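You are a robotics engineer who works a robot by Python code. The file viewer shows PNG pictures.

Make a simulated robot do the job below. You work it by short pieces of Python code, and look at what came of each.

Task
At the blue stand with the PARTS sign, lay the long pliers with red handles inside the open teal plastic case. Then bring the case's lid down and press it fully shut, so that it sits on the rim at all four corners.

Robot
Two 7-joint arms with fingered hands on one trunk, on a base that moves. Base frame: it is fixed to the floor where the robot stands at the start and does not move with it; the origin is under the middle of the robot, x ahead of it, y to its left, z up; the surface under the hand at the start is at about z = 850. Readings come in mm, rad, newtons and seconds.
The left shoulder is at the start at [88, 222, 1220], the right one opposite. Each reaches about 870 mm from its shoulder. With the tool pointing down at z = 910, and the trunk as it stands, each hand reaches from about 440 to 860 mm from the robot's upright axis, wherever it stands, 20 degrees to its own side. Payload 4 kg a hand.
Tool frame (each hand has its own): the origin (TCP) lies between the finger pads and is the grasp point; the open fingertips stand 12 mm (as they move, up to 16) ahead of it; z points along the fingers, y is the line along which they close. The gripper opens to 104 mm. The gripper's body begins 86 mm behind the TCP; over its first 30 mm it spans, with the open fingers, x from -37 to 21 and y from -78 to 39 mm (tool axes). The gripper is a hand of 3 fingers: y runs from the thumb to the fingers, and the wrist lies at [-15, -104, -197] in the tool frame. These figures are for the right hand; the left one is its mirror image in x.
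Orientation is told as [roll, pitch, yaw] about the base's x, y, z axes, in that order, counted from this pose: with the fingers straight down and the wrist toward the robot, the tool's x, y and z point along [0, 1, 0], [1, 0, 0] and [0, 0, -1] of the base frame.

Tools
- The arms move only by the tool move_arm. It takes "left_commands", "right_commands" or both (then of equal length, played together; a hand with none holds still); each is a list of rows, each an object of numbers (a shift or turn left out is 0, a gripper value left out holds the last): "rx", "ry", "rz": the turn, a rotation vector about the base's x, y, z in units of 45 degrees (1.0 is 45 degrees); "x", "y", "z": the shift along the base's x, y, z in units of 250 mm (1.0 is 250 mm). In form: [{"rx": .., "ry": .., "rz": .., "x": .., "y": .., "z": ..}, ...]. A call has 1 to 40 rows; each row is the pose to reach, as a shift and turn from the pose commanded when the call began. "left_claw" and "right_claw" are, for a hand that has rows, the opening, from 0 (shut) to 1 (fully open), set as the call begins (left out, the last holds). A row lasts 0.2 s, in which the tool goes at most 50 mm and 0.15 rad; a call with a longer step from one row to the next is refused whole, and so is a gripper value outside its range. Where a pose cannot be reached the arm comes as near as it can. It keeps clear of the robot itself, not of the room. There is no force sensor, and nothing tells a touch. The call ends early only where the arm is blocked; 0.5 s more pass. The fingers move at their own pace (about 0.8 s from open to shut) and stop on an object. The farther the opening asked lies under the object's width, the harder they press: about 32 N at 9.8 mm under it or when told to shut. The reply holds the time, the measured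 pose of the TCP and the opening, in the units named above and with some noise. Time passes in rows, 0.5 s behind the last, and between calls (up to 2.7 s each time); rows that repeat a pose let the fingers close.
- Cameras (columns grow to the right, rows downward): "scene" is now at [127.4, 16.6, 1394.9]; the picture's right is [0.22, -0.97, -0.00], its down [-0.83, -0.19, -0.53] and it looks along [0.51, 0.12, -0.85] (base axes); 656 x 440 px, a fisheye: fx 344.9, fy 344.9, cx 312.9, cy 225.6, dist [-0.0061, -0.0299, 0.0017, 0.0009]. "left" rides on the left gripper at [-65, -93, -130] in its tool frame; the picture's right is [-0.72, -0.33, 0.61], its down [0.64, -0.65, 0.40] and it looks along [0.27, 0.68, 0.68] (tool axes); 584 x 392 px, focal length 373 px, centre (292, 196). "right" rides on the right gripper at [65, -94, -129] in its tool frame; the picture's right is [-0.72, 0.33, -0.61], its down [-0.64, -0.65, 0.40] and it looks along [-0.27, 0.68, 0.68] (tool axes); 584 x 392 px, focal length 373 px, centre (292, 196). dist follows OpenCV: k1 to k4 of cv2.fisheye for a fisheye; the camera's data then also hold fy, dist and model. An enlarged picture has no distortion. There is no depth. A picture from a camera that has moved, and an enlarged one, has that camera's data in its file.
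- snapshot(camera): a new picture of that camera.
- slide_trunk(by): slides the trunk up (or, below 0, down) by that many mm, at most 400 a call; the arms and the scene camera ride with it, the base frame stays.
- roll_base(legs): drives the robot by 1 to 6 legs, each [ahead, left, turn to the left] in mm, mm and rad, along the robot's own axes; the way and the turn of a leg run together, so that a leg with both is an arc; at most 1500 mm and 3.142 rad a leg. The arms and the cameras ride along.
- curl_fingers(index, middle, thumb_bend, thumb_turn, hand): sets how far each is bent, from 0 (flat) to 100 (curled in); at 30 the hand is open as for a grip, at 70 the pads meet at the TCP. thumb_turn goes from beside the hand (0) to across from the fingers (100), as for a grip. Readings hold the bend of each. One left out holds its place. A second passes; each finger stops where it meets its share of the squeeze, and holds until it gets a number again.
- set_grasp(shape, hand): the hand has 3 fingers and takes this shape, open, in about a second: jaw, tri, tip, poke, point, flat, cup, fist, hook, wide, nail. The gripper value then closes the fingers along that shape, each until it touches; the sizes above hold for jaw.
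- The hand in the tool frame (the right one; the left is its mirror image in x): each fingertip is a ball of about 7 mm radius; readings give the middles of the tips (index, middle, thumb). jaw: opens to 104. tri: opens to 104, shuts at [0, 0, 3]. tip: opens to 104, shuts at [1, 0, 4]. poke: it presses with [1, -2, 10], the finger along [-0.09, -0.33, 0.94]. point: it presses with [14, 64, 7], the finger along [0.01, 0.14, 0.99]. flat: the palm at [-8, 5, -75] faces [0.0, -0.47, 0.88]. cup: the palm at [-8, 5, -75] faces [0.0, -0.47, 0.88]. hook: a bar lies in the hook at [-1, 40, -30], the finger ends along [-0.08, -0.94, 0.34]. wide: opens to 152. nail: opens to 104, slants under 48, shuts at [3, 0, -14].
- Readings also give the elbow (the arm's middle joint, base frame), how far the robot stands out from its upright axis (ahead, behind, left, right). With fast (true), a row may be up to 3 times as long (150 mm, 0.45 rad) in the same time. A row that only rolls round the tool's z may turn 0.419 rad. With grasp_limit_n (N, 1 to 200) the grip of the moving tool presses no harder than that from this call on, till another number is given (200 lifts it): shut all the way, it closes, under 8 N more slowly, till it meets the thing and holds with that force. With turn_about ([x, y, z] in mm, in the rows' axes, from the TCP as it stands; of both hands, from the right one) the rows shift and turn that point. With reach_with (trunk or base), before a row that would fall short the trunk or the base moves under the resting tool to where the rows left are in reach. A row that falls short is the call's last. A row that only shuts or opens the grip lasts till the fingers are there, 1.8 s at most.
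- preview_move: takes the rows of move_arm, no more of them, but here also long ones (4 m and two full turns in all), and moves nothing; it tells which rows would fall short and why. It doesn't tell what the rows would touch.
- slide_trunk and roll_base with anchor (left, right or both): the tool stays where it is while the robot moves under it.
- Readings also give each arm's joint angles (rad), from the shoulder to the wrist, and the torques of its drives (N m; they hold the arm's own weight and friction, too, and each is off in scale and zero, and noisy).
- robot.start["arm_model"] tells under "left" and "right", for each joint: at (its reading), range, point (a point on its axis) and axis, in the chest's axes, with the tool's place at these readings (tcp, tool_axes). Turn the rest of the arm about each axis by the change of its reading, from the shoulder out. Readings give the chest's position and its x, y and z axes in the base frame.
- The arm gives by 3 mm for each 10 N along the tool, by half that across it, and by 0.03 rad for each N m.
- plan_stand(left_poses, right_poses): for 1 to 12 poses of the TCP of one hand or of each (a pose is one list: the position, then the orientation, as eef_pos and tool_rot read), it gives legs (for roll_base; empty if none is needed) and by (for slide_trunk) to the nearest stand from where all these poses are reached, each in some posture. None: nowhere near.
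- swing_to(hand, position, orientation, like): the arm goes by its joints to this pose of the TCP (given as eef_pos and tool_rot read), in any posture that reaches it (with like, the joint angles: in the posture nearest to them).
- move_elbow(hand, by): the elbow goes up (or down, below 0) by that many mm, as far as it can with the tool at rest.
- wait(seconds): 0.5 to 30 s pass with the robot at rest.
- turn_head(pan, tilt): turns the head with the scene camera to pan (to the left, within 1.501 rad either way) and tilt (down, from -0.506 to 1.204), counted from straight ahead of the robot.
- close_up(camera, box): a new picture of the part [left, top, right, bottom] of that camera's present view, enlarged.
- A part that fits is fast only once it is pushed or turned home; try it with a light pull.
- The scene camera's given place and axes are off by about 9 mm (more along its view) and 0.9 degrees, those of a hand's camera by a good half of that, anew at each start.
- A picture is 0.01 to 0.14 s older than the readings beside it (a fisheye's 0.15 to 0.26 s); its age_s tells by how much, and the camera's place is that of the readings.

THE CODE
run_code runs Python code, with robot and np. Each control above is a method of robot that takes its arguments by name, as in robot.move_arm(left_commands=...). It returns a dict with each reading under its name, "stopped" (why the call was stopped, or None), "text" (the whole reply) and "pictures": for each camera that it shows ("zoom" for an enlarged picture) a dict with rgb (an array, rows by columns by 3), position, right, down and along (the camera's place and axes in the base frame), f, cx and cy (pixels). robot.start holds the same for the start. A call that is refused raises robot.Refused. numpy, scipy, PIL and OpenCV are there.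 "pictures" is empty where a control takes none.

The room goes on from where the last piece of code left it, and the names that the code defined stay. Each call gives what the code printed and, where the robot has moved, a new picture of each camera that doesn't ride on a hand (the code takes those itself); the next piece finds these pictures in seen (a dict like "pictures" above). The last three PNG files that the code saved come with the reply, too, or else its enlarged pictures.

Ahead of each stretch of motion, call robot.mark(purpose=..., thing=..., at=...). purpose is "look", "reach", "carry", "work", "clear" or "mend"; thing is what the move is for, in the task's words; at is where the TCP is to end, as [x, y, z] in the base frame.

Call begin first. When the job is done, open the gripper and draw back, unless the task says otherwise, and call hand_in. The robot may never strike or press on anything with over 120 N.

Request:
begin()

```text
The code runs in /workdir/runs/start0.
clock: 0.0
left_eef_pos: [555.5, 256.0, 1230.7]
left_tool_rot: [0.0, 0.001, 0.0]
left_grip_width: 103.5
left_shape: jaw
left_bend: [30.0, 30.0, 30.0, 97.0]
left_fingertips: [[-5.9, 58.7, 2.6], [11.2, 59.3, 4.5], [-0.3, -59.3, 1.7]]
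left_joint angles: [1.063, 0.979, -0.161, 1.906, 1.07, -2.0, 0.684]
left_joint torques: [14.41, 8.52, 6.64, 1.13, -0.05, 0.41, 0.01]
left_elbow: [321.3, 435.6, 1183.5]
right_eef_pos: [537.4, -291.1, 1323.9]
right_tool_rot: [0.001, 0.002, 0.0]
right_grip_width: 103.7
right_shape: jaw
right_bend: [30.0, 30.0, 30.0, 97.0]
right_fingertips: [[5.8, 58.3, 3.3], [-11.1, 58.9, 3.9], [0.0, -59.6, 1.8]]
right_joint angles: [1.429, 1.353, -0.525, 1.738, -1.681, 1.808, -2.468]
right_joint torques: [11.6, 3.5, 4.81, -0.97, -0.24, -0.34, 0.12]
right_elbow: [261.4, -478.0, 1312.0]
trunk travel left (down, up): [-625.0, 315.0]
robot x, y, heading: [2.2, 0.8, 0.003]
stands out: [631.0, 305.0, 520.0, 554.0]
chest position: [4.1, -0.1, 1209.0]
chest axes: [[1.0, 0.0, -0.0026], [0.0, 1.0, 0.0002], [0.0026, -0.0002, 1.0]]
head pan, tilt: [0.225, 1.012]
at 0 s; pictures: scene
```

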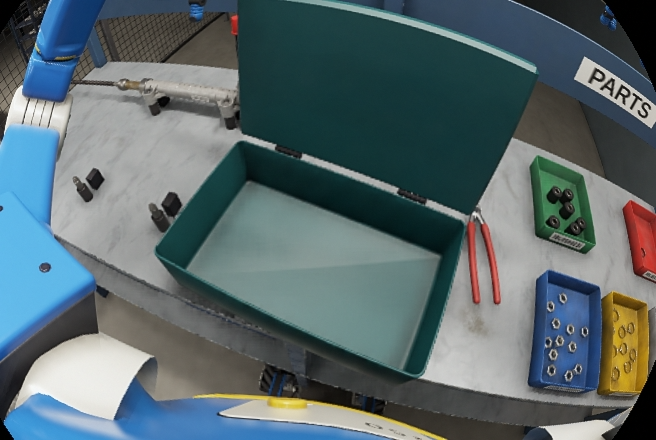

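```python
import numpy as np, cv2
from PIL import Image
print(robot.start.keys())
s=robot.start['pictures']['scene']
print({k:v for k,v in s.items() if k!='rgb'})
print(robot.start['arm_model'])
def save(p,name,scale=1):
    im=Image.fromarray(np.asarray(p['rgb']).astype(np.uint8))
    if scale!=1: im=im.resize((int(im.width*scale),int(im.height*scale)),Image.LANCZOS)
    im.save(name)
L0=robot.snapshot(camera='left')['pictures']['left']
R0=robot.snapshot(camera='right')['pictures']['right']
S0=robot.snapshot(camera='scene')['pictures']['scene']
save(S0,'s0.png',2);save(L0,'l0.png',2);save(R0,'r0.png',2)
print({k:v for k,v in L0.items() if k!='rgb'});print({k:v for k,v in R0.items() if k!='rgb'})
```

```text
dict_keys(['stopped', 'text', 'clock', 'left_eef_pos', 'left_tool_rot', 'left_grip_width', 'left_shape', 'left_bend', 'left_fingertips', 'left_joint angles', 'left_joint torques', 'left_elbow', 'right_eef_pos', 'right_tool_rot', 'right_grip_width', 'right_shape', 'right_bend', 'right_fingertips', 'right_joint angles', 'right_joint torques', 'right_elbow', 'trunk travel left (down, up)', 'robot x, y, heading', 'stands out', 'chest position', 'chest axes', 'head pan, tilt', 'pictures', 'arm_model'])
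{'position': array([ 127.4,   16.6, 1394.9]), 'right': array([ 2.235e-01, -9.747e-01, -8.000e-04]), 'down': array([-0.8281, -0.1894, -0.5277]), 'along': array([ 0.5142,  0.1185, -0.8495]), 'f': 344.9, 'cx': 312.9, 'cy': 225.6, 'fy': 344.9, 'dist': array([-0.0061, -0.0299,  0.0017,  0.0009]), 'model': 'fisheye', 'age_s': 0.201}
{'left': {'at': [1.06291, 0.97983, -0.15987, 1.90642, 1.06971, -2.00067, 0.68347], 'range': [[-1.15192, 2.96706], [-0.40143, 2.56563], [-2.56563, 2.56563], [0.03491, 2.51327], [-2.86234, 2.86234], [-2.00713, 2.00713], [-3.00197, 3.00197]], 'point': [[66.9, 155.2, 1.0], [84.9, 222.1, 11.2], [150.2, 290.5, -5.5], [319.5, 439.3, -22.2], [376.1, 397.2, 57.9], [443.6, 272.4, 222.9], [476.8, 272.4, 179.1]], 'axis': [[0.0008, -0.9554, -0.2953], [0.4842, -0.2581, 0.8361], [-0.68, -0.7123, 0.1739], [0.4665, -0.6032, -0.6469], [-0.3101, 0.5734, -0.7583], [-0.5024, -0.776, -0.3813], [-0.6045, -0.0001, 0.7966]], 'slides': [False, False, False, False, False, False, False], 'tcp': [548.7, 257.3, 26.0], 'tool_axes': [[-0.0009, 1.0, -0.0006], [1.0, 0.0009, 0.0034], [0.0034, -0.0006, -1.0]]}, 'right': {'at': [1.42977, 1.35333, -0.52604, 1.73852, -1.68005, 1.80764, -2.46755], 'range': [[-1.15192, 2.96706], [-0.40143, 2.56563], [-2.56563, 2.56563], [0.03491, 2.51327], [-2.86234, 2.86234], [-2.00713, 2.00713], [-3.00197, 3.00197]], 'point': [[66.9, -154.8, 1.1], [87.3, -219.5, 18.1], [134.3, -301.2, 36.5], [260.4, -477.6, 100.1], [325.0, -438.2, 175.4], [425.6, -305.9, 315.9], [458.9, -305.9, 272.1]], 'axis': [[-0.0008, -0.9553, 0.2957], [-0.1381, -0.2928, -0.9462], [0.4893, -0.8508, 0.1918], [-0.6754, -0.2305, 0.7005], [0.4623, 0.6077, 0.6457], [-0.4975, 0.7806, -0.3785], [0.6051, -0.0004, -0.7961]], 'slides': [False, False, False, False, False, False, False], 'tcp':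 [530.8, -290.9, 119.1], 'tool_axes': [[-0.0007, 1.0, -0.001], [1.0, 0.0007, 0.0042], [0.0042, -0.001, -1.0]]}}
{'position': array([ 462.8,  191.9, 1360.5]), 'right': array([-0.3268, -0.7208, -0.6114]), 'down': array([-0.6546,  0.6392, -0.4037]), 'along': array([ 0.6817,  0.2683, -0.6807]), 'f': 373.2, 'cx': 292.0, 'cy': 196.0, 'age_s': 0.034}
{'position': array([ 445.3, -226. , 1453.3]), 'right': array([ 0.3267, -0.7187,  0.6138]), 'down': array([-0.6544, -0.6406, -0.4018]), 'along': array([ 0.682 , -0.2703, -0.6796]), 'f': 373.2, 'cx': 292.0, 'cy': 196.0, 'age_s': 0.025}
at 0 s; pictures: s0.png, l0.png, r0.png
```

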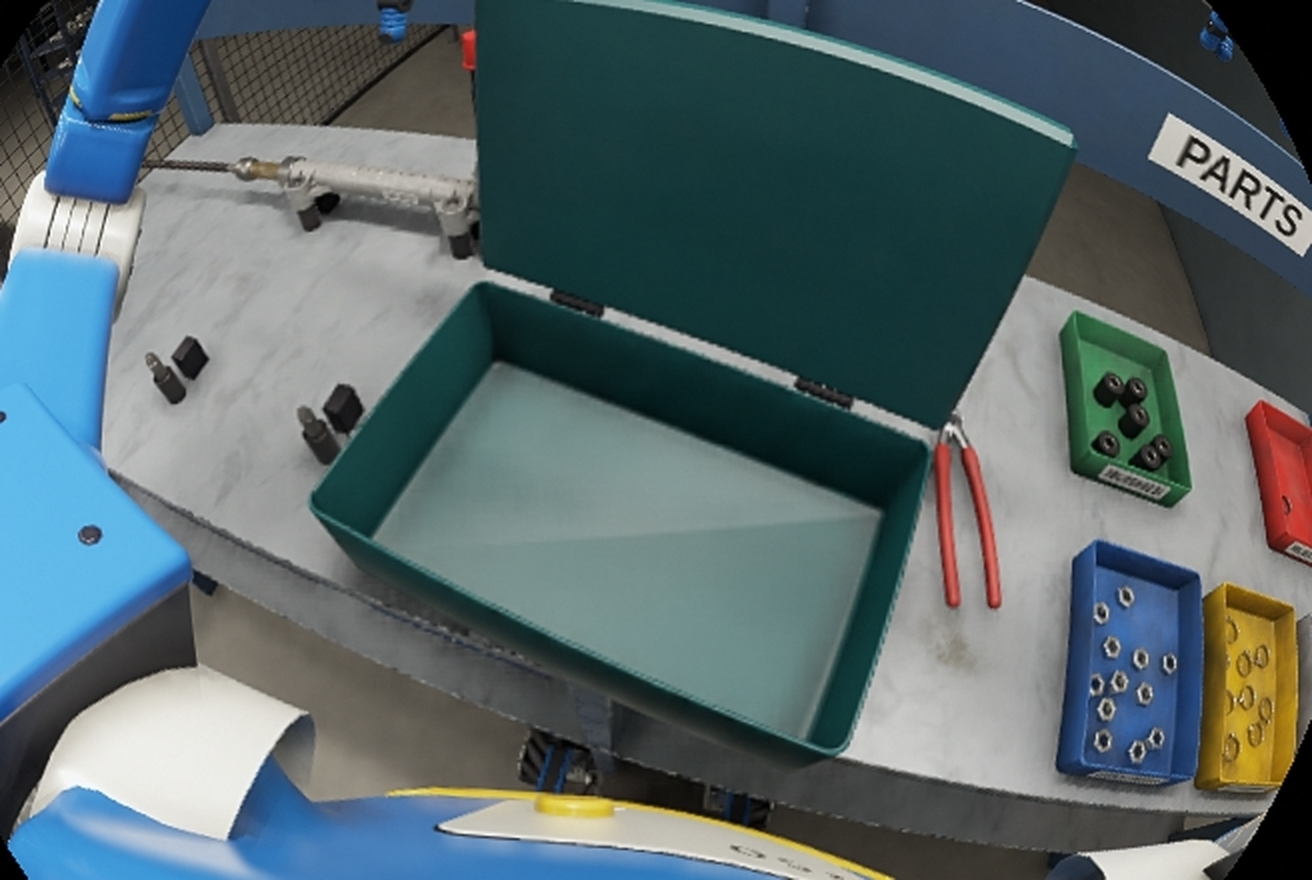

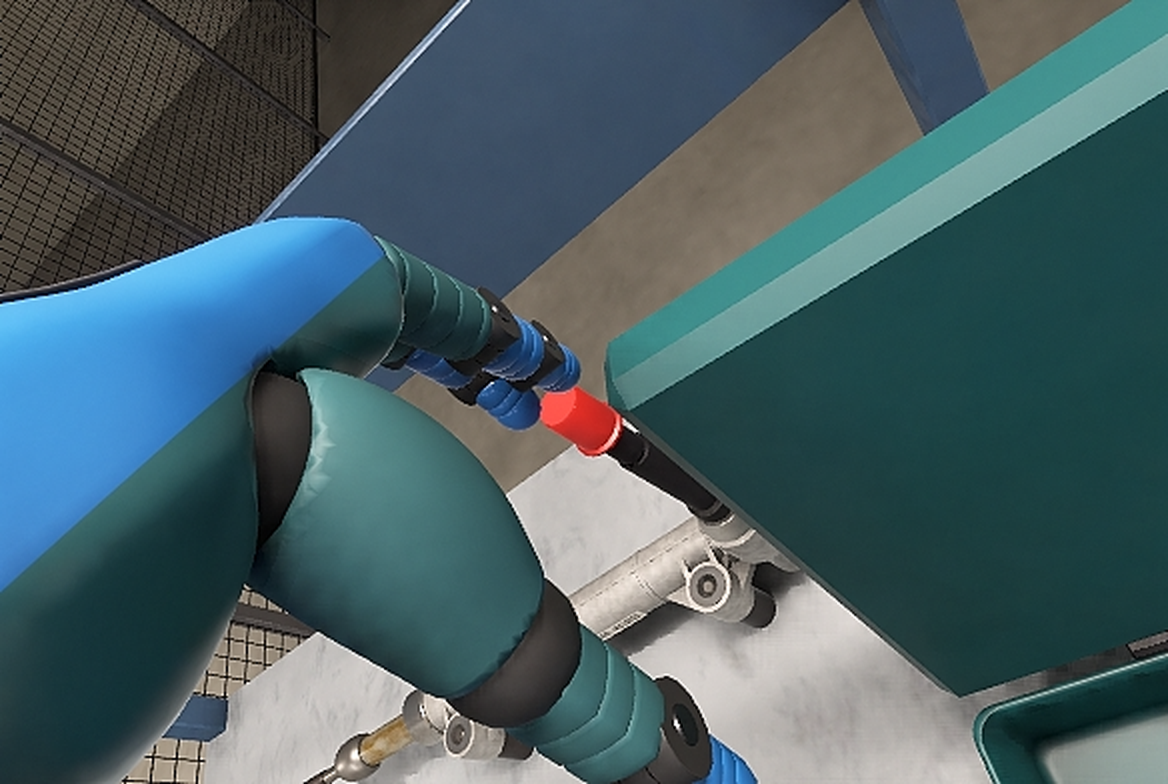

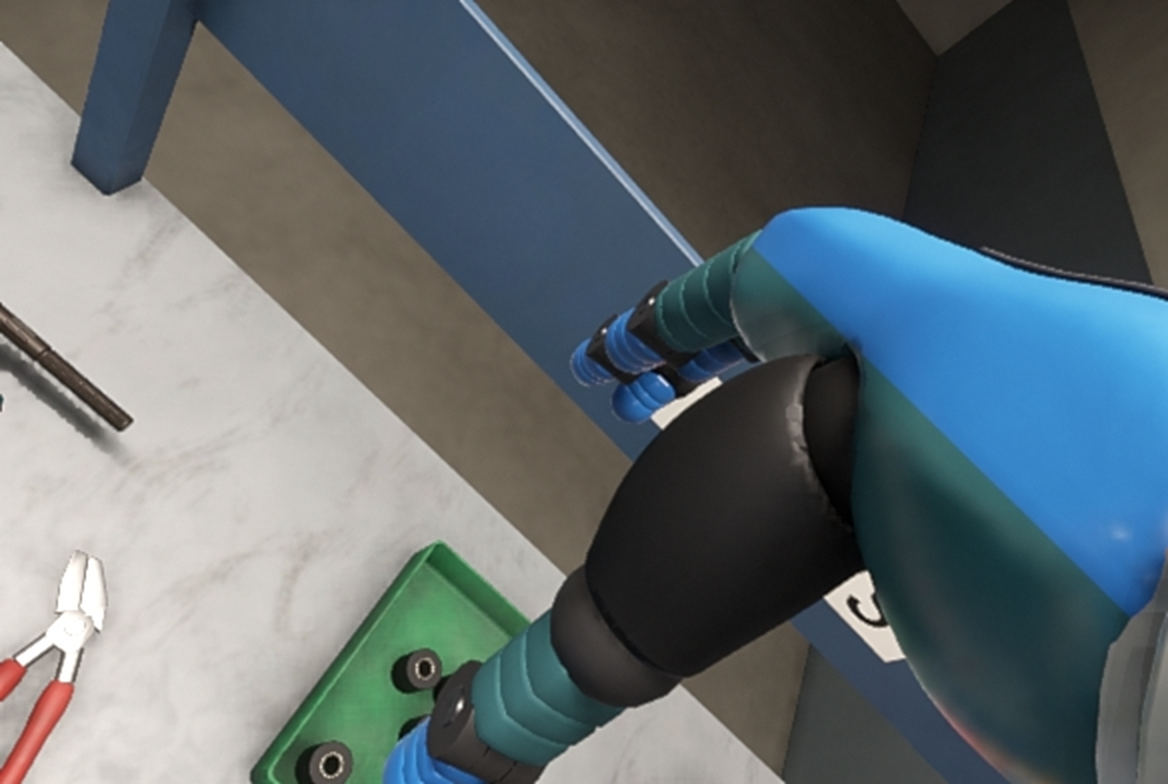

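```python
def ray(p,u,v):
    x=(u-p['cx'])/p['f']; y=(v-p['cy'])/p.get('fy',p['f'])
    if p.get('model')=='fisheye':
        td=np.hypot(x,y); k=p['dist']; t=td
        for _ in range(30):
            f=t*(1+k[0]*t**2+k[1]*t**4+k[2]*t**6+k[3]*t**8)-td
            df=1+3*k[0]*t**2+5*k[1]*t**4+7*k[2]*t**6+9*k[3]*t**8
            t-=f/df
        if td<1e-9: d=np.array([0,0,1.])
        else: d=np.array([x/td*np.sin(t),y/td*np.sin(t),np.cos(t)])
    else: d=np.array([x,y,1.])
    w=d[0]*np.array(p['right'])+d[1]*np.array(p['down'])+d[2]*np.array(p['along'])
    return np.array(p['position'],float),w/np.linalg.norm(w)
def onz(p,u,v,z):
    o,d=ray(p,u,v); return o+d*(z-o[2])/d[2]
def proj(p,P):
    q=np.array(P,float)-np.array(p['position']); c=np.array([q@p['right'],q@p['down'],q@p['along']])
    if p.get('model')=='fisheye':
        r=np.hypot(c[0],c[1]); t=np.arctan2(r,c[2]); k=p['dist']
        td=t*(1+k[0]*t**2+k[1]*t**4+k[2]*t**6+k[3]*t**8)
        return np.array([p['cx']+p['f']*td*c[0]/r,p['cy']+p.get('fy',p['f'])*td*c[1]/r])
    return np.array([p['cx']+p['f']*c[0]/c[2],p['cy']+p['f']*c[1]/c[2]])
def tri(*obs):
    A=np.zeros((3,3));b=np.zeros(3);rs=[]
    for p,u,v in obs:
        o,d=ray(p,u,v);M=np.eye(3)-np.outer(d,d);A+=M;b+=M@o;rs.append((o,M))
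    X=np.linalg.solve(A,b)
    return X,[float(np.linalg.norm(M@(X-o))) for o,M in rs]
np.set_printoptions(precision=1,suppress=True)
Z1=robot.close_up(camera='scene',box=[420,180,560,330])['pictures']['zoom']
print({k:v for k,v in Z1.items() if k!='rgb'},Z1['rgb'].shape)
Z2=robot.close_up(camera='scene',box=[140,110,340,320])['pictures']['zoom']
Z3=robot.close_up(camera='scene',box=[380,0,580,240])['pictures']['zoom']
save(Z1,'z1.png');save(Z2,'z2.png');save(Z3,'z3.png')
print(Z2['rgb'].shape,Z3['rgb'].shape)
```

```text
{'position': array([ 127.4,   16.6, 1394.9]), 'right': array([ 0.2, -1. , -0. ]), 'down': array([-0.8, -0.2, -0.5]), 'along': array([ 0.5,  0.1, -0.8]), 'f': 1081.2, 'cx': -348.5, 'cy': 204.9, 'age_s': 0.201} (656, 656, 3)
(656, 656, 3) (656, 656, 3)
at 0 s; pictures: z1.png, z2.png, z3.png
```

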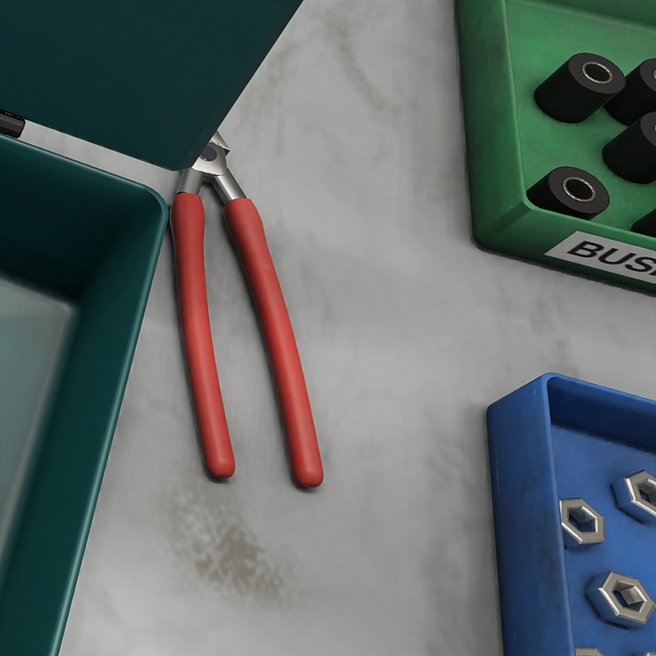

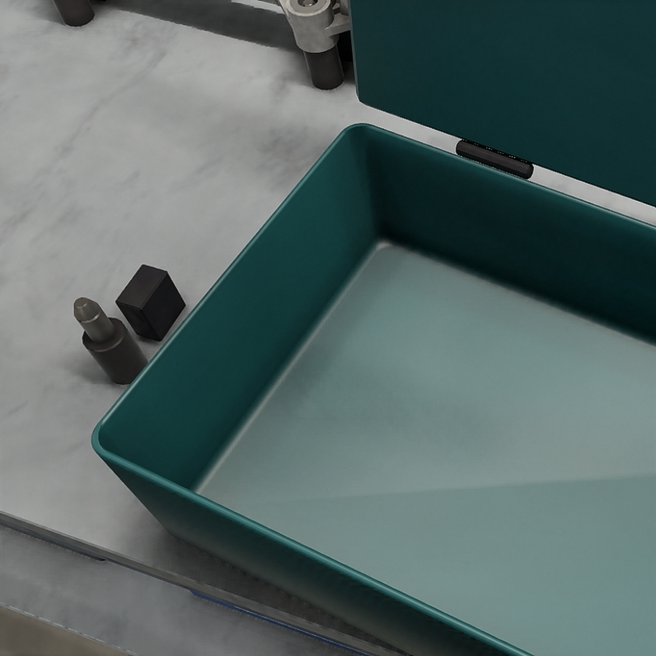

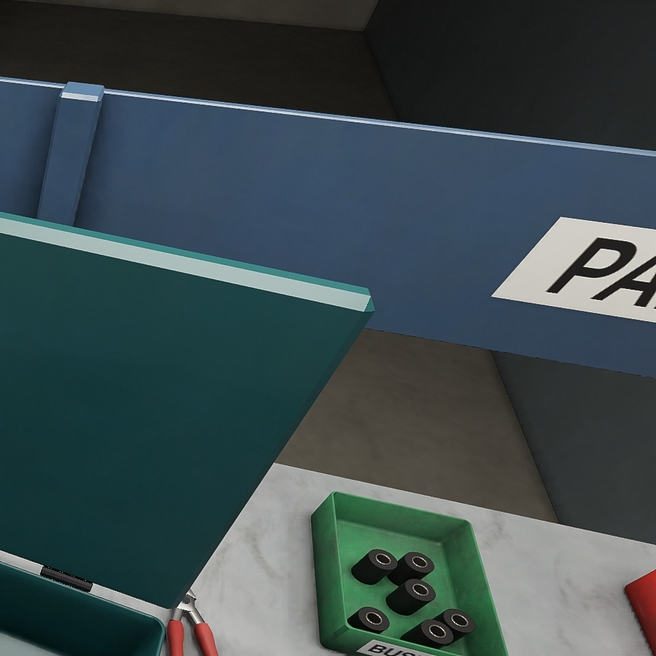

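```python
print('pivot',tri((Z1,207,153),(R0,37,314)))
print('rh start',tri((Z1,238,201),(R0,30,342.5)))
print('lid BL',tri((Z2,360,102),(L0,480,347.5)))
print('rim BL',tri((Z2,353,126),(L0,490,356)))
print('hinge L',tri((Z2,458,146),(L0,565,323)))
print('floor BL',tri((Z2,383,240),(L0,519,386)))
for n,(u,v) in dict(tipL=(221,470),tipR=(309,479),stL=(187,196),stR=(238,202),piv=(207,153),midL=(196,340),midR=(282,340)).items(): print(n,onz(Z1,u,v,858))
print('nose',onz(R0,43,277,856), 'piv',onz(R0,37,314,861))
for z in (940,950,960,970):
  print(z,[onz(S0,u/2,v/2,z) for u,v in [(480,281),(932,441),(846,760),(308,503)]])
print([onz(S0,u/2,v/2,853) for u,v in [(498,361),(882,511),(805,742),(373,540)]])
Z4=robot.close_up(camera='left',box=[440,250,584,392])['pictures']['zoom']
Z5=robot.close_up(camera='left',box=[260,130,400,270])['pictures']['zoom']
Z6=robot.close_up(camera='right',box=[0,180,200,392])['pictures']['zoom']
save(Z4,'z1.png');save(Z5,'z2.png');save(Z6,'z3.png')
```

```text
pivot (array([ 563.7, -221.2,  861.4]), [5.056701352448916, 5.0567013524489335])
rh start (array([ 533.7, -238. ,  859.8]), [5.094201981253863, 5.094201981253769])
lid BL (array([548.6, 247. , 969.1]), [0.9176708810399745, 0.9176708810400485])
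rim BL (array([540. , 248.3, 956.7]), [1.7932416785737797, 1.7932416785737975])
hinge L (array([532.8, 177.9, 960.8]), [1.0490139111217374, 1.049013911121654])
floor BL (array([525.4, 248.4, 856.5]), [6.265342078506621, 6.265342078506637])
tipL [ 362.5 -225.4  858. ]
tipR [ 367.6 -268.4  858. ]
stL [ 528.5 -213.7  858. ]
stR [ 530.9 -242.7  858. ]
piv [ 562.9 -226.4  858. ]
midL [ 434.2 -215.6  858. ]
midR [ 444.6 -261.   858. ]
nose [ 608.8 -190.4  856. ] piv [ 567.  -217.2  861. ]
940 [array([558.8, 259.2, 940. ]), array([ 470.1, -169. ,  940. ]), array([ 200.3, -116.2,  940. ]), array([298.4, 317.2, 940. ])]
950 [array([549.3, 253.8, 950. ]), array([ 462.6, -164.9,  950. ]), array([ 198.7, -113.3,  950. ]), array([294.6, 310.6, 950. ])]
960 [array([539.8, 248.5, 960. ]), array([ 455. , -160.8,  960. ]), array([ 197.1, -110.3,  960. ]), array([290.9, 304. , 960. ])]
970 [array([530.3, 243.2, 970. ]), array([ 447.5, -156.7,  970. ]), array([ 195.5, -107.4,  970. ]), array([287.1, 297.4, 970. ])]
[array([532.4, 244.4, 853. ]), array([ 444.8, -152.4,  853. ]), array([ 224.3, -105.4,  853. ]), array([312.9, 293. , 853. ])]
at 0 s; pictures: z1.png, z2.png, z3.png
```

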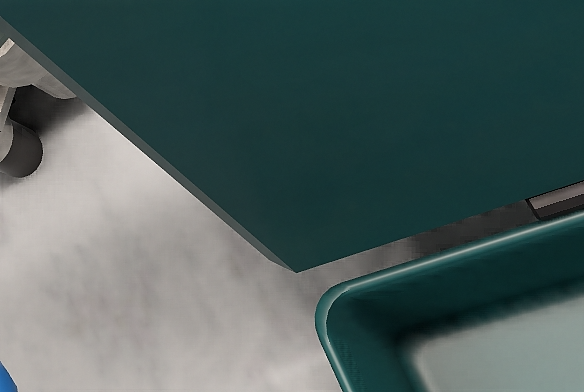

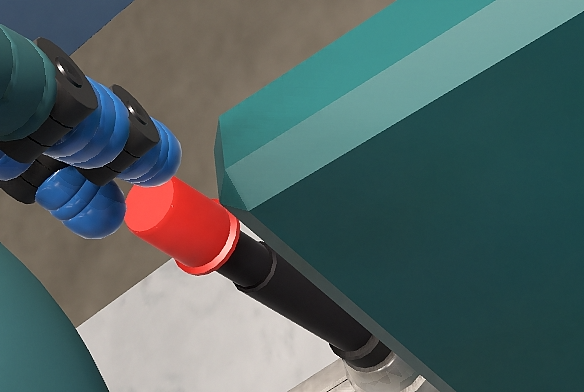

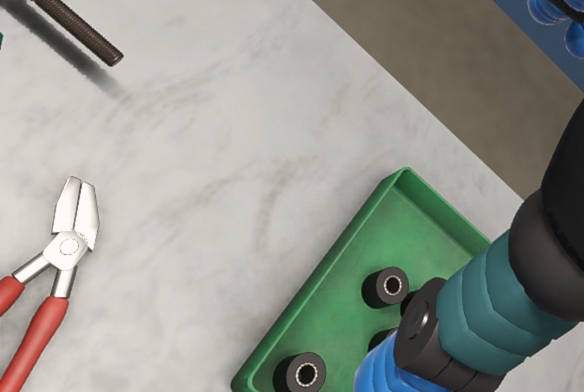

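```python
Z7=robot.close_up(camera='scene',box=[330,300,480,440])['pictures']['zoom']
Z8=robot.close_up(camera='scene',box=[490,30,570,110])['pictures']['zoom']
Z9=robot.close_up(camera='scene',box=[380,165,490,260])['pictures']['zoom']
save(Z7,'z1.png');save(Z8,'z2.png');save(Z9,'z3.png')
print('table edge',[onz(S0,u/2,v/2,850) for u,v in [(105,470),(300,570),(850,762),(1050,795),(1250,815)]])
print('table back',[onz(S0,u/2,v/2,850) for u,v in [(215,124),(470,138),(1030,278),(1220,365)]])
U=np.array([0.98,-0.198,0]);U/=np.linalg.norm(U);V=np.array([-U[1],U[0],0])
def onplane(p,u,v,n,c):
    o,d=ray(p,u,v);return o+d*(c-n@o)/(n@d)
def cs(P): return np.array([P@U,P@V,P[2]])
BL=np.array([548.6,247,969.1]);print(cs(BL))
BR=onz(Z1,185,170,969);print(BR,cs(BR))
for n,(u,v) in dict(a=(219,120),b=(225,172),c=(247,212)).items():
    P=onplane(Z5,u,v,V,BL@V);print(n,P,cs(P))
for n,(u,v) in dict(a=(367,288),b=(370,296),c=(374,310)).items():
    P=onplane(Z3,u,v,V,BR@V);print(n,P,cs(P))
```

```text
table edge [array([297.5, 675.5, 850. ]), array([266.2, 354.4, 850. ]), array([ 213.5, -146.1,  850. ]), array([ 197.2, -344.4,  850. ]), array([ 157.9, -664.8,  850. ])]
table back [array([ 999.4, 1021.9,  850. ]), array([939. , 440.2, 850. ]), array([ 842.8, -372.5,  850. ]), array([ 800.1, -732. ,  850. ])]
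[488.8 350.8 969.1]
[ 460.4 -165.6  969. ] [484.1 -71.2 969. ]
a [ 610.4  234.5 1220.5] [ 551.8  350.8 1220.5]
b [ 595.4  237.6 1223.8] [ 536.5  350.8 1223.8]
c [ 588.1  239.  1219.3] [ 529.2  350.8 1219.3]
a [ 533.1 -180.3 1219.4] [ 558.2  -71.2 1219.4]
b [ 517.8 -177.2 1222. ] [ 542.6  -71.2 1222. ]
c [ 495.  -172.6 1225.2] [ 519.4  -71.2 1225.2]
at 0 s; pictures: z1.png, z2.png, z3.png
```

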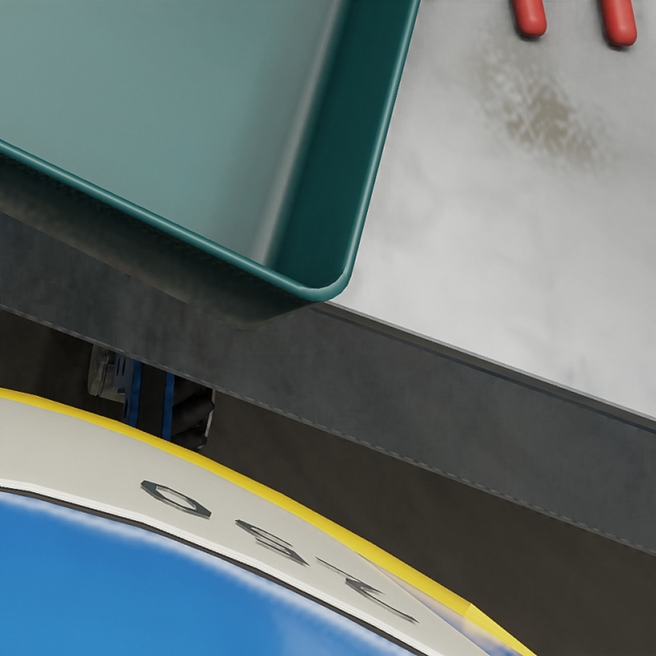

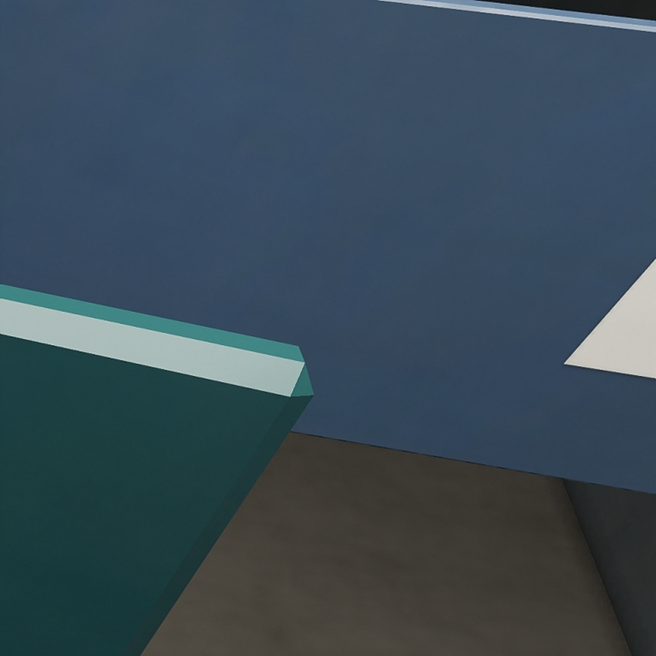

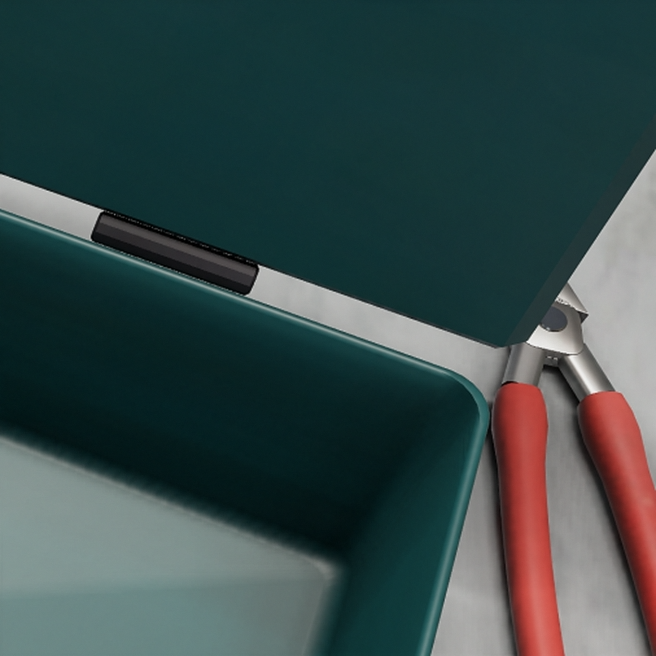

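```python
from scipy.spatial.transform import Rotation as Rot, Slerp
np.set_printoptions(precision=2,suppress=True)
RB=np.array([[0,1,0],[1,0,0],[0,0,-1.]]).T
def Rof(rpy): return Rot.from_euler('xyz',rpy)
def W(u,v,z): return u*U+v*V+np.array([0,0,z])
yawc=np.arctan2(U[1],U[0]);print(np.degrees(yawc))
rad=np.radians
def lidpose(th,phi,v=190,r=245,n=12,yaw=None):
    t=rad(th);u=484-r*np.cos(t)+n*np.sin(t);z=961+r*np.sin(t)+n*np.cos(t)
    return list(W(u,v,z))+[0,-rad(phi),yawc if yaw is None else yaw]
rp=[[490,-232,866,0,0,rad(96)],[490,-250,1020,0,0,rad(96)],list(W(360,110,1020))+[0,0,yawc],list(W(360,110,872))+[0,0,yawc]]
lp=[lidpose(100,15),lidpose(70,30),lidpose(40,45),lidpose(8,55),list(W(255,150,985))+[0,-rad(10),yawc]]
print(np.array(rp),np.array(lp))
for a,b in [(None,rp),(lp,None),(lp,rp)]:
    kw={}
    if a: kw['left_poses']=[[float(x) for x in p] for p in a]
    if b: kw['right_poses']=[[float(x) for x in p] for p in b]
    print(robot.plan_stand(**kw)['text'])
```

```text
-11.422321069602289
[[ 490.   -232.    866.      0.      0.      1.68]
 [ 490.   -250.   1020.      0.      0.      1.68]
 [ 374.65   36.53 1020.      0.      0.     -0.2 ]
 [ 374.65   36.53  872.      0.      0.     -0.2 ]] [[ 565.33   79.62 1200.19    0.     -0.26   -0.2 ]
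 [ 440.96  104.75 1195.33    0.     -0.52   -0.2 ]
 [ 335.64  126.03 1127.68    0.     -0.79   -0.2 ]
 [ 275.87  138.1  1006.98    0.     -0.96   -0.2 ]
 [ 279.66   96.53  985.      0.     -0.17   -0.2 ]]
legs: []
by: 0.0
legs: [[-75.0, 0.0, 0.0]]
by: 200.0
legs: [[0.0, -75.0, 0.0], [0.0, 0.0, 0.262]]
by: 200.0
at 0 s; pictures: scene
```

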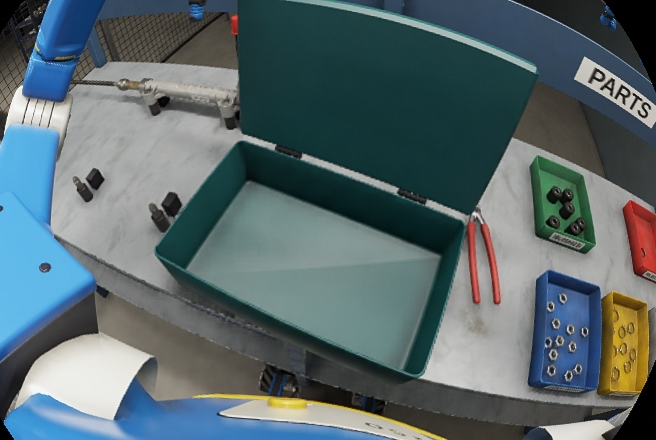

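```python
def P6(p): return (np.array(p[:3],float),Rof(p[3:]))
def rows_from(c,poses):
    out=[]
    for p,R in poses:
        d=(p-c[0])/250; rv=(R*c[1].inv()).as_rotvec()/(np.pi/4)
        out.append(dict(x=float(d[0]),y=float(d[1]),z=float(d[2]),rx=float(rv[0]),ry=float(rv[1]),rz=float(rv[2])))
    return out
st=robot.start
cmd={h:(np.array(st[h+'_eef_pos'],float),Rof(st[h+'_tool_rot'])) for h in('left','right')}
path=[[490,-280,1100,0,0,rad(60)],[490,-250,950,0,0,rad(96)],[490,-232,866,0,0,rad(96)],[460,-270,1020,0,0,rad(96)],[380,-200,1020,0,0,rad(70)],[360,-50,1020,0,0,rad(30)],list(W(360,110,1020))+[0,0,0],list(W(360,110,872))+[0,0,0]]
r=robot.preview_move(right_commands=rows_from(cmd['right'],[P6(p) for p in path]))
print(r['text']);print(r.keys())
```

```text
right hand would fall short: row 1, 2, 3, 4, 5, 6, 7, 8 (row 1: joint 7 at its end (1 is at the shoulder); short by 97.0 mm and 0.454 rad; another posture of the arm reaches the last pose; with reach_with the robot looks for a place from which the rows are in reach)
right fingertips at the last pose, as now bent (base frame): [[432.0, 42.0, 871.0], [433.0, 25.0, 870.0], [315.0, 36.0, 872.0]]
dict_keys(['stopped', 'text', 'right hand would fall short', 'right fingertips at the last pose, as now bent (base frame)', 'pictures'])
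at 0 s; pictures: scene
```

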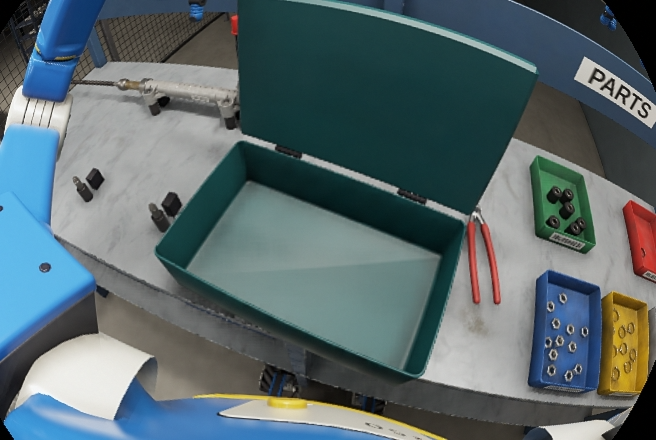

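```python
from scipy.optimize import least_squares
AM=robot.start['arm_model']
def fk(h,q,chest=None,full=False):
    m=AM[h];R=np.eye(3);t=np.zeros(3);pts=[];axs=[]
    for i in range(7):
        a=np.array(m['axis'][i]);a=a/np.linalg.norm(a);p=np.array(m['point'][i])
        pts.append(R@p+t);axs.append(R@a)
        Ri=Rot.from_rotvec(a*(q[i]-m['at'][i])).as_matrix()
        t=R@(p-Ri@p)+t;R=R@Ri
    P=R@np.array(m['tcp'])+t;T=R@np.array(m['tool_axes']).T
    if chest is not None:
        c,C=chest;P=c+C@P;T=C@T;pts=[c+C@x for x in pts];axs=[C@x for x in axs]
    return (P,T,np.array(pts),np.array(axs)) if full else (P,T)
def chest_of(r): return (np.array(r['chest position'],float),np.array(r['chest axes'],float).T)
CH0=chest_of(st)
print(fk('right',st['right_joint angles'],CH0),fk('left',st['left_joint angles'],CH0))
def ik(h,pose,q0,chest,wq=3.,qref=None):
    lo,hi=np.array(AM[h]['range']).T
    Tt=pose[1].as_matrix()@RB
    q0=np.clip(q0,lo+1e-3,hi-1e-3)
    qr=q0 if qref is None else np.array(qref)
    def f(q):
        P,T=fk(h,q,chest)
        return np.r_[P-pose[0],300*Rot.from_matrix(T@Tt.T).as_rotvec(),wq*(q-qr)]
    s=least_squares(f,q0,bounds=(lo,hi),max_nfev=60)
    return s.x,np.linalg.norm(s.fun[:3]),np.linalg.norm(s.fun[3:6])/300
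def interp(a,b,n):
    sl=Slerp([0,1],Rot.concatenate([a[1],b[1]]))
    return [(a[0]+(b[0]-a[0])*k/n,sl(k/n)) for k in range(1,n+1)]
def track(h,q,start,poses,chest,n=5):
    cur=start
    for p in poses:
        for x in interp(cur,p,n): q,e,er=ik(h,x,q,chest)
        cur=p
        print(p[0].round(),np.degrees(p[1].as_euler('xyz')).round(),'q',q,'err %.1f %.3f'%(e,er),'elb',fk(h,q,chest,True)[2][3].round())
    return q
qr=np.array(st['right_joint angles']);ql=np.array(st['left_joint angles'])
track('right',qr,cmd['right'],[P6(p) for p in path],CH0)
qf=qr.copy();qf[4]+=np.pi;qf[5]*=-1;qf[6]+=np.pi
print(qf,fk('right',qf,CH0))
track('right',qf,cmd['right'],[P6(p) for p in path],CH0)
```

```text
(array([ 535.36, -291.28, 1326.68]), array([[-0.,  1.,  0.],
       [ 1.,  0., -0.],
       [-0.,  0., -1.]])) (array([ 553.04,  256.68, 1233.23]), array([[-0.,  1., -0.],
       [ 1.,  0., -0.],
       [-0., -0., -1.]]))
[ 490. -280. 1100.] [ 0.  0. 60.] q [ 0.67  1.35 -0.27  2.21 -1.57  1.36 -3.  ] err 64.5 0.261 elb [ 210. -518. 1189.]
[ 490. -250.  950.] [ 0.  0. 96.] q [ 1.88  1.08 -2.57  1.64 -2.86 -0.8  -2.25] err 43.1 0.156 elb [ 325. -407. 1346.]
[ 490. -232.  866.] [ 0.  0. 96.] q [ 1.78  0.99 -2.57  1.66 -2.86 -0.65 -2.31] err 12.6 0.051 elb [ 348. -392. 1318.]
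[ 460. -270. 1020.] [ 0.  0. 96.] q [ 1.96  1.17 -2.57  1.62 -2.86 -0.97 -2.2 ] err 77.6 0.266 elb [ 303. -422. 1363.]
[ 380. -200. 1020.] [ 0.  0. 70.] q [ 2.29  1.52 -2.57  2.51 -1.75  0.32 -3.  ] err 37.3 0.123 elb [ 197. -478. 1390.]
[ 360.  -50. 1020.] [ 0.  0. 30.] q [ 2.68  0.54 -2.53  2.51 -2.86  0.4  -0.43] err 23.2 0.053 elb [ 243. -191. 1523.]
[ 375.   37. 1020.] [0. 0. 0.] q [ 2.97  0.08 -2.29  2.33 -1.9   0.32 -0.35] err 0.1 0.000 elb [ 148.  -37. 1508.]
[375.  37. 872.] [0. 0. 0.] q [ 2.47 -0.17 -2.3   2.18 -2.28  0.71  0.02] err 0.0 0.000 elb [ 272.    2. 1390.]
[ 1.43  1.35 -0.53  1.74  1.46 -1.81  0.67] (array([ 535.34, -291.42, 1326.71]), array([[-0.,  1.,  0.],
       [ 1.,  0., -0.],
       [-0.,  0., -1.]]))
[ 490. -280. 1100.] [ 0.  0. 60.] q [ 0.56  1.39 -0.2   1.95  1.85 -1.33 -0.42] err 0.0 0.000 elb [ 188. -526. 1187.]
[ 490. -250.  950.] [ 0.  0. 96.] q [ 0.55  1.09 -0.45  1.75  1.81 -1.47 -1.12] err 0.0 0.000 elb [ 228. -487. 1101.]
[ 490. -232.  866.] [ 0.  0. 96.] q [ 0.49  0.99 -0.54  1.68  1.69 -1.36 -1.21] err 0.0 0.000 elb [ 225. -470. 1063.]
[ 460. -270. 1020.] [ 0.  0. 96.] q [ 0.53  1.23 -0.32  1.86  1.95 -1.53 -1.05] err 0.0 0.000 elb [ 207. -510. 1138.]
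[ 380. -200. 1020.] [ 0.  0. 70.] q [ 0.26  1.4  -0.16  2.38  1.73 -1.13 -0.33] err 0.0 0.000 elb [ 143. -536. 1164.]
[ 360.  -50. 1020.] [ 0.  0. 30.] q [ 0.63  0.46 -0.56  2.51  0.68 -2.01  0.75] err 23.1 0.048 elb [ 292. -330.  994.]
[ 375.   37. 1020.] [0. 0. 0.] q [ 1.33  0.48 -1.18  2.35  0.87 -2.01  1.92] err 0.0 0.000 elb [ 404. -267. 1171.]
[375.  37. 872.] [0. 0. 0.] q [ 1.15  0.45 -1.55  2.22  0.49 -1.78  1.97] err 0.0 0.000 elb [ 383. -278. 1103.]
at 0 s; pictures: none, as the robot has not moved
```

```python
def ikm(h,pose,q0,chest):
    lo,hi=np.array(AM[h]['range']).T
    Tt=pose[1].as_matrix()@RB
    q0=np.clip(q0,lo+1e-3,hi-1e-3)
    def f(q):
        P,T=fk(h,q,chest)
        m=np.minimum(q-lo,hi-q)
        return np.r_[P-pose[0],300*Rot.from_matrix(T@Tt.T).as_rotvec(),1.0*(q-q0),15*np.maximum(0,0.45-m)]
    s=least_squares(f,q0,bounds=(lo,hi),max_nfev=40)
    q=s.x
    return q,np.linalg.norm(s.fun[:6]),np.minimum(q-lo,hi-q)
def evalpath(h,q,poses,chest):
    out=[]
    for p in poses:
        q,e,m=ikm(h,P6(p),q,chest);out.append('%s%.2f(j%d)'%('X' if e>3 else '',m.min(),m.argmin()+1))
    return ' '.join(out)
rpath=[[490,-250,1000,0,0,rad(96)],[490,-232,866,0,0,rad(96)],[380,-200,1020,0,0,rad(70)],list(W(360,80,1020))+[0,0,rad(10)],list(W(360,100,872))+[0,0,0]]
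lpath=[lidpose(100,15,v=220),lidpose(70,25,v=220),lidpose(40,40,v=220),lidpose(8,50,v=220),list(W(258,160,990))+[0,-rad(15),yawc-0.3]]
for b,h in [(100,50),(130,50),(130,100),(160,0),(160,50),(200,50),(200,150),(250,100)]:
    ch=(CH0[0]+np.array([-b,0,h]),CH0[1])
    print(b,h,'R',evalpath('right',qf,rpath,ch),'| L',evalpath('left',ql,lpath,ch))
```

```text
100 50 R 0.46(j6) 0.62(j6) 0.48(j4) 0.32(j4) 0.50(j6) | L 0.50(j6) 0.16(j4) X0.00(j4) X0.00(j4) X0.00(j4)
130 50 R 0.46(j6) 0.62(j6) 0.59(j4) 0.41(j4) 0.53(j6) | L 0.56(j6) 0.26(j4) X0.00(j4) 0.00(j4) X0.00(j4)
130 100 R 0.45(j6) 0.62(j6) 0.64(j4) 0.43(j6) 0.59(j6) | L 0.64(j6) 0.25(j4) X0.00(j4) 0.15(j4) 0.07(j4)
160 0 R 0.44(j6) 0.60(j6) 0.69(j4) 0.45(j6) 0.52(j6) | L 0.56(j6) 0.40(j4) X0.00(j4) X0.00(j4) 0.00(j4)
160 50 R 0.44(j6) 0.51(j4) 0.71(j4) 0.44(j6) 0.56(j6) | L 0.63(j6) 0.37(j4) X0.00(j4) 0.05(j4) 0.06(j4)
200 50 R 0.30(j4) X0.17(j4) 0.87(j4) 0.64(j4) 0.78(j6) | L 0.72(j6) 0.51(j4) 0.06(j4) 0.13(j4) 0.18(j4)
200 150 R X0.18(j4) X0.16(j4) 0.97(j4) 0.64(j6) 0.70(j2) | L 0.86(j6) 0.51(j4) 0.19(j4) 0.42(j4) 0.36(j4)
250 100 R X0.16(j4) X0.16(j4) 0.81(j5) 0.84(j6) 0.77(j2) | L 0.87(j2) 0.70(j4) 0.27(j4) 0.38(j4) 0.41(j4)
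at 0 s; pictures: none, as the robot has not moved
```

```python
def swing_sim(target,h):
    ch=(CH0[0]+np.array([0,0,h]),CH0[1])
    q1,e,m=ikm('right',P6(target),qf,ch)
    p0=fk('right',qr,ch)[0];p1=np.array(target[:3],float)
    print('target',target,q1,e)
    for s in np.linspace(0,1,9):
        q=qr+(q1-qr)*s;P,T,pts,_=fk('right',q,ch,True)
        t=np.clip((P-p0)@(p1-p0)/np.linalg.norm(p1-p0)**2,0,1)
        print('  %.2f'%s,P.round(),'dev %.0f'%np.linalg.norm(P-p0-t*(p1-p0)),'wrist',pts[5].round(),'elb',pts[3].round())
    return q1
q1=swing_sim([470,-380,1120,0,0,rad(80)],100)
q1=swing_sim([450,-400,1250,0,0,rad(50)],100)
for b,h in [(0,100),(280,100),(300,100),(300,150),(330,100)]:
    ch=(CH0[0]+np.array([-b,0,h]),CH0[1])
    print(b,h,'R',evalpath('right',qf,rpath,ch),'| L',evalpath('left',ql,lpath,ch))
print('panel', tri((R0,54,97),(Z3,40,218))) 
```

```text
target [470, -380, 1120, 0, 0, np.float64(1.3962634015954636)] [ 0.31  1.33 -0.09  1.69  1.97 -1.52 -1.1 ] 0.05477570738222549
  0.00 [ 535. -291. 1427.] dev 0 wrist [ 431. -306. 1624.] elb [ 265. -478. 1408.]
  0.12 [ 525. -181. 1435.] dev 111 wrist [ 453. -327. 1588.] elb [ 262. -486. 1383.]
  0.25 [ 510. -132. 1514.] dev 184 wrist [ 470. -348. 1550.] elb [ 256. -494. 1359.]
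  0.38 [ 545. -177. 1603.] dev 211 wrist [ 482. -371. 1512.] elb [ 247. -501. 1336.]
  0.50 [ 627. -290. 1615.] dev 209 wrist [ 489. -394. 1472.] elb [ 234. -508. 1314.]
  0.62 [ 701. -404. 1509.] dev 216 wrist [ 491. -417. 1432.] elb [ 218. -515. 1294.]
  0.75 [ 703. -454. 1332.] dev 232 wrist [ 488. -440. 1392.] elb [ 200. -521. 1276.]
  0.88 [ 614. -431. 1178.] dev 148 wrist [ 480. -463. 1354.] elb [ 179. -526. 1261.]
  1.00 [ 470. -380. 1120.] dev 0 wrist [ 467. -485. 1317.] elb [ 156. -530. 1249.]
target [450, -400, 1250, 0, 0, np.float64(0.8726646259971648)] [ 0.18  1.42  0.36  1.83  1.89 -1.57 -0.48] 0.01603500351468519
  0.00 [ 535. -291. 1427.] dev 0 wrist [ 431. -306. 1624.] elb [ 265. -478. 1408.]
  0.12 [ 519. -182. 1452.] dev 114 wrist [ 439. -331. 1597.] elb [ 258. -488. 1383.]
  0.25 [ 491. -139. 1549.] dev 200 wrist [ 443. -356. 1571.] elb [ 248. -499. 1359.]
  0.38 [ 502. -195. 1654.] dev 249 wrist [ 443. -381. 1546.] elb [ 233. -508. 1338.]
  0.50 [ 562. -316. 1686.] dev 262 wrist [ 440. -406. 1522.] elb [ 216. -517. 1319.]
  0.62 [ 628. -428. 1609.] dev 246 wrist [ 432. -429. 1500.] elb [ 196. -525. 1304.]
  0.75 [ 644. -474. 1459.] dev 214 wrist [ 422. -451. 1479.] elb [ 174. -531. 1291.]
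  0.88 [ 579. -450. 1318.] dev 133 wrist [ 409. -471. 1462.] elb [ 150. -536. 1283.]
  1.00 [ 450. -400. 1250.] dev 0 wrist [ 395. -490. 1447.] elb [ 126. -540. 1278.]
0 100 R 0.60(j6) 0.75(j6) 0.20(j4) 0.10(j4) 0.45(j6) | L 0.33(j4) X0.00(j4) X0.00(j2) 0.00(j1) X0.00(j4)
280 100 R X0.16(j4) X0.16(j4) 0.76(j5) 0.94(j6) 0.72(j2) | L 0.70(j4) 0.82(j6) 0.37(j4) 0.46(j4) 0.51(j4)
300 100 R X0.16(j4) X0.16(j4) 0.73(j5) 0.95(j6) 0.68(j2) | L 0.40(j4) 0.86(j6) 0.44(j4) 0.51(j4) 0.58(j4)
300 150 R X0.16(j4) X0.16(j4) 0.68(j5) 0.88(j2) 0.55(j2) | L 0.42(j4) 0.93(j4) 0.51(j4) 0.65(j4) 0.67(j4)
330 100 R X0.16(j4) X0.16(j4) 0.69(j5) 0.89(j2) 0.58(j2) | L X0.17(j4) 1.05(j6) 0.54(j4) 0.60(j4) 0.68(j4)
panel (array([ 682.92,  -38.21, 1145.99]), [70.31074085668251, 70.31074085668246])
at 0 s; pictures: none, as the robot has not moved
```

```python
pre=[455,-385,1120,0,0,float(rad(82))]
q1,e,m=ikm('right',P6(pre),qf,(CH0[0]+np.array([0,0,100]),CH0[1]));print(q1,e)
robot.mark(purpose='reach',thing='long pliers with red handles',at=[490,-232,866])
r=robot.slide_trunk(by=100);print(r['text'])
S1=robot.snapshot(camera='scene')['pictures']['scene']
L1=robot.snapshot(camera='left')['pictures']['left']
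R1=robot.snapshot(camera='right')['pictures']['right']
try:
    r=robot.swing_to(hand='right',position=pre[:3],orientation=pre[3:],like=[float(x) for x in q1]);print(r['text'])
    R2=robot.snapshot(camera='right')['pictures']['right'];save(R2,'r2.png',2)
except robot.Refused as ex: print('refused',ex)
save(S1,'s1.png',2);save(R1,'r1.png',2)
```

```text
[ 0.24  1.32 -0.01  1.72  1.96 -1.56 -1.13] 0.014089020663104402
clock: 1.8
left_eef_pos: [555.3, 257.5, 1330.4]
left_tool_rot: [0.0, 0.002, -0.001]
left_grip_width: 103.5
left_shape: jaw
left_bend: [30.0, 30.0, 30.0, 97.0]
left_fingertips: [[-5.9, 58.7, 2.6], [11.2, 59.3, 4.5], [-0.3, -59.3, 1.7]]
left_joint angles: [1.065, 0.981, -0.161, 1.906, 1.073, -2.002, 0.684]
left_joint torques: [14.9, 8.16, 6.78, 0.38, -0.14, 0.41, -0.03]
left_elbow: [318.4, 440.5, 1283.8]
right_eef_pos: [538.1, -291.5, 1423.2]
right_tool_rot: [0.001, 0.003, 0.0]
right_grip_width: 103.7
right_shape: jaw
right_bend: [30.0, 30.0, 30.0, 97.0]
right_fingertips: [[5.8, 58.3, 3.3], [-11.1, 58.9, 3.9], [0.0, -59.6, 1.8]]
right_joint angles: [1.436, 1.354, -0.532, 1.735, -1.677, 1.808, -2.468]
right_joint torques: [11.97, 3.31, 4.71, -1.22, -0.27, -0.33, 0.03]
right_elbow: [265.2, -477.2, 1408.3]
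trunk travel left (down, up): [-725.0, 215.0]
robot x, y, heading: [2.2, 0.8, 0.003]
stands out: [631.0, 305.0, 520.0, 554.0]
chest position: [3.5, 0.5, 1307.1]
chest axes: [[1.0, 0.0, -0.0028], [0.0, 1.0, 0.0001], [0.0028, -0.0001, 1.0]]
head pan, tilt: [0.225, 1.012]
clock: 6.9
left_eef_pos: [555.0, 256.5, 1331.3]
left_tool_rot: [0.0, 0.002, -0.001]
left_grip_width: 103.5
left_shape: jaw
left_bend: [30.0, 30.0, 30.0, 97.0]
left_fingertips: [[-5.9, 58.7, 2.6], [11.2, 59.3, 4.5], [-0.3, -59.3, 1.7]]
left_joint angles: [1.061, 0.981, -0.162, 1.906, 1.07, -1.998, 0.684]
left_joint torques: [13.81, 8.42, 6.4, 0.9, -0.08, 0.46, 0.01]
left_elbow: [322.1, 439.7, 1286.4]
right_eef_pos: [457.9, -385.5, 1118.3]
right_tool_rot: [0.001, 0.002, 1.434]
right_grip_width: 103.9
right_shape: jaw
right_bend: [30.0, 30.0, 30.0, 97.0]
right_fingertips: [[5.8, 58.3, 3.3], [-11.1, 58.9, 3.9], [0.0, -59.6, 1.8]]
right_joint angles: [0.244, 1.311, -0.002, 1.721, 1.953, -1.576, -1.127]
right_joint torques: [8.1, 11.56, 5.61, 0.59, 0.53, 0.13, 0.0]
right_elbow: [145.6, -528.8, 1241.0]
trunk travel left (down, up): [-725.0, 215.0]
robot x, y, heading: [2.2, 0.8, 0.003]
stands out: [631.0, 306.0, 520.0, 599.0]
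chest position: [3.6, -0.8, 1309.6]
chest axes: [[1.0, 0.0, -0.0024], [0.0, 1.0, 0.0007], [0.0024, -0.0007, 1.0]]
head pan, tilt: [0.225, 1.012]
at 7 s; pictures: scene, r2.png, s1.png, r1.png
```

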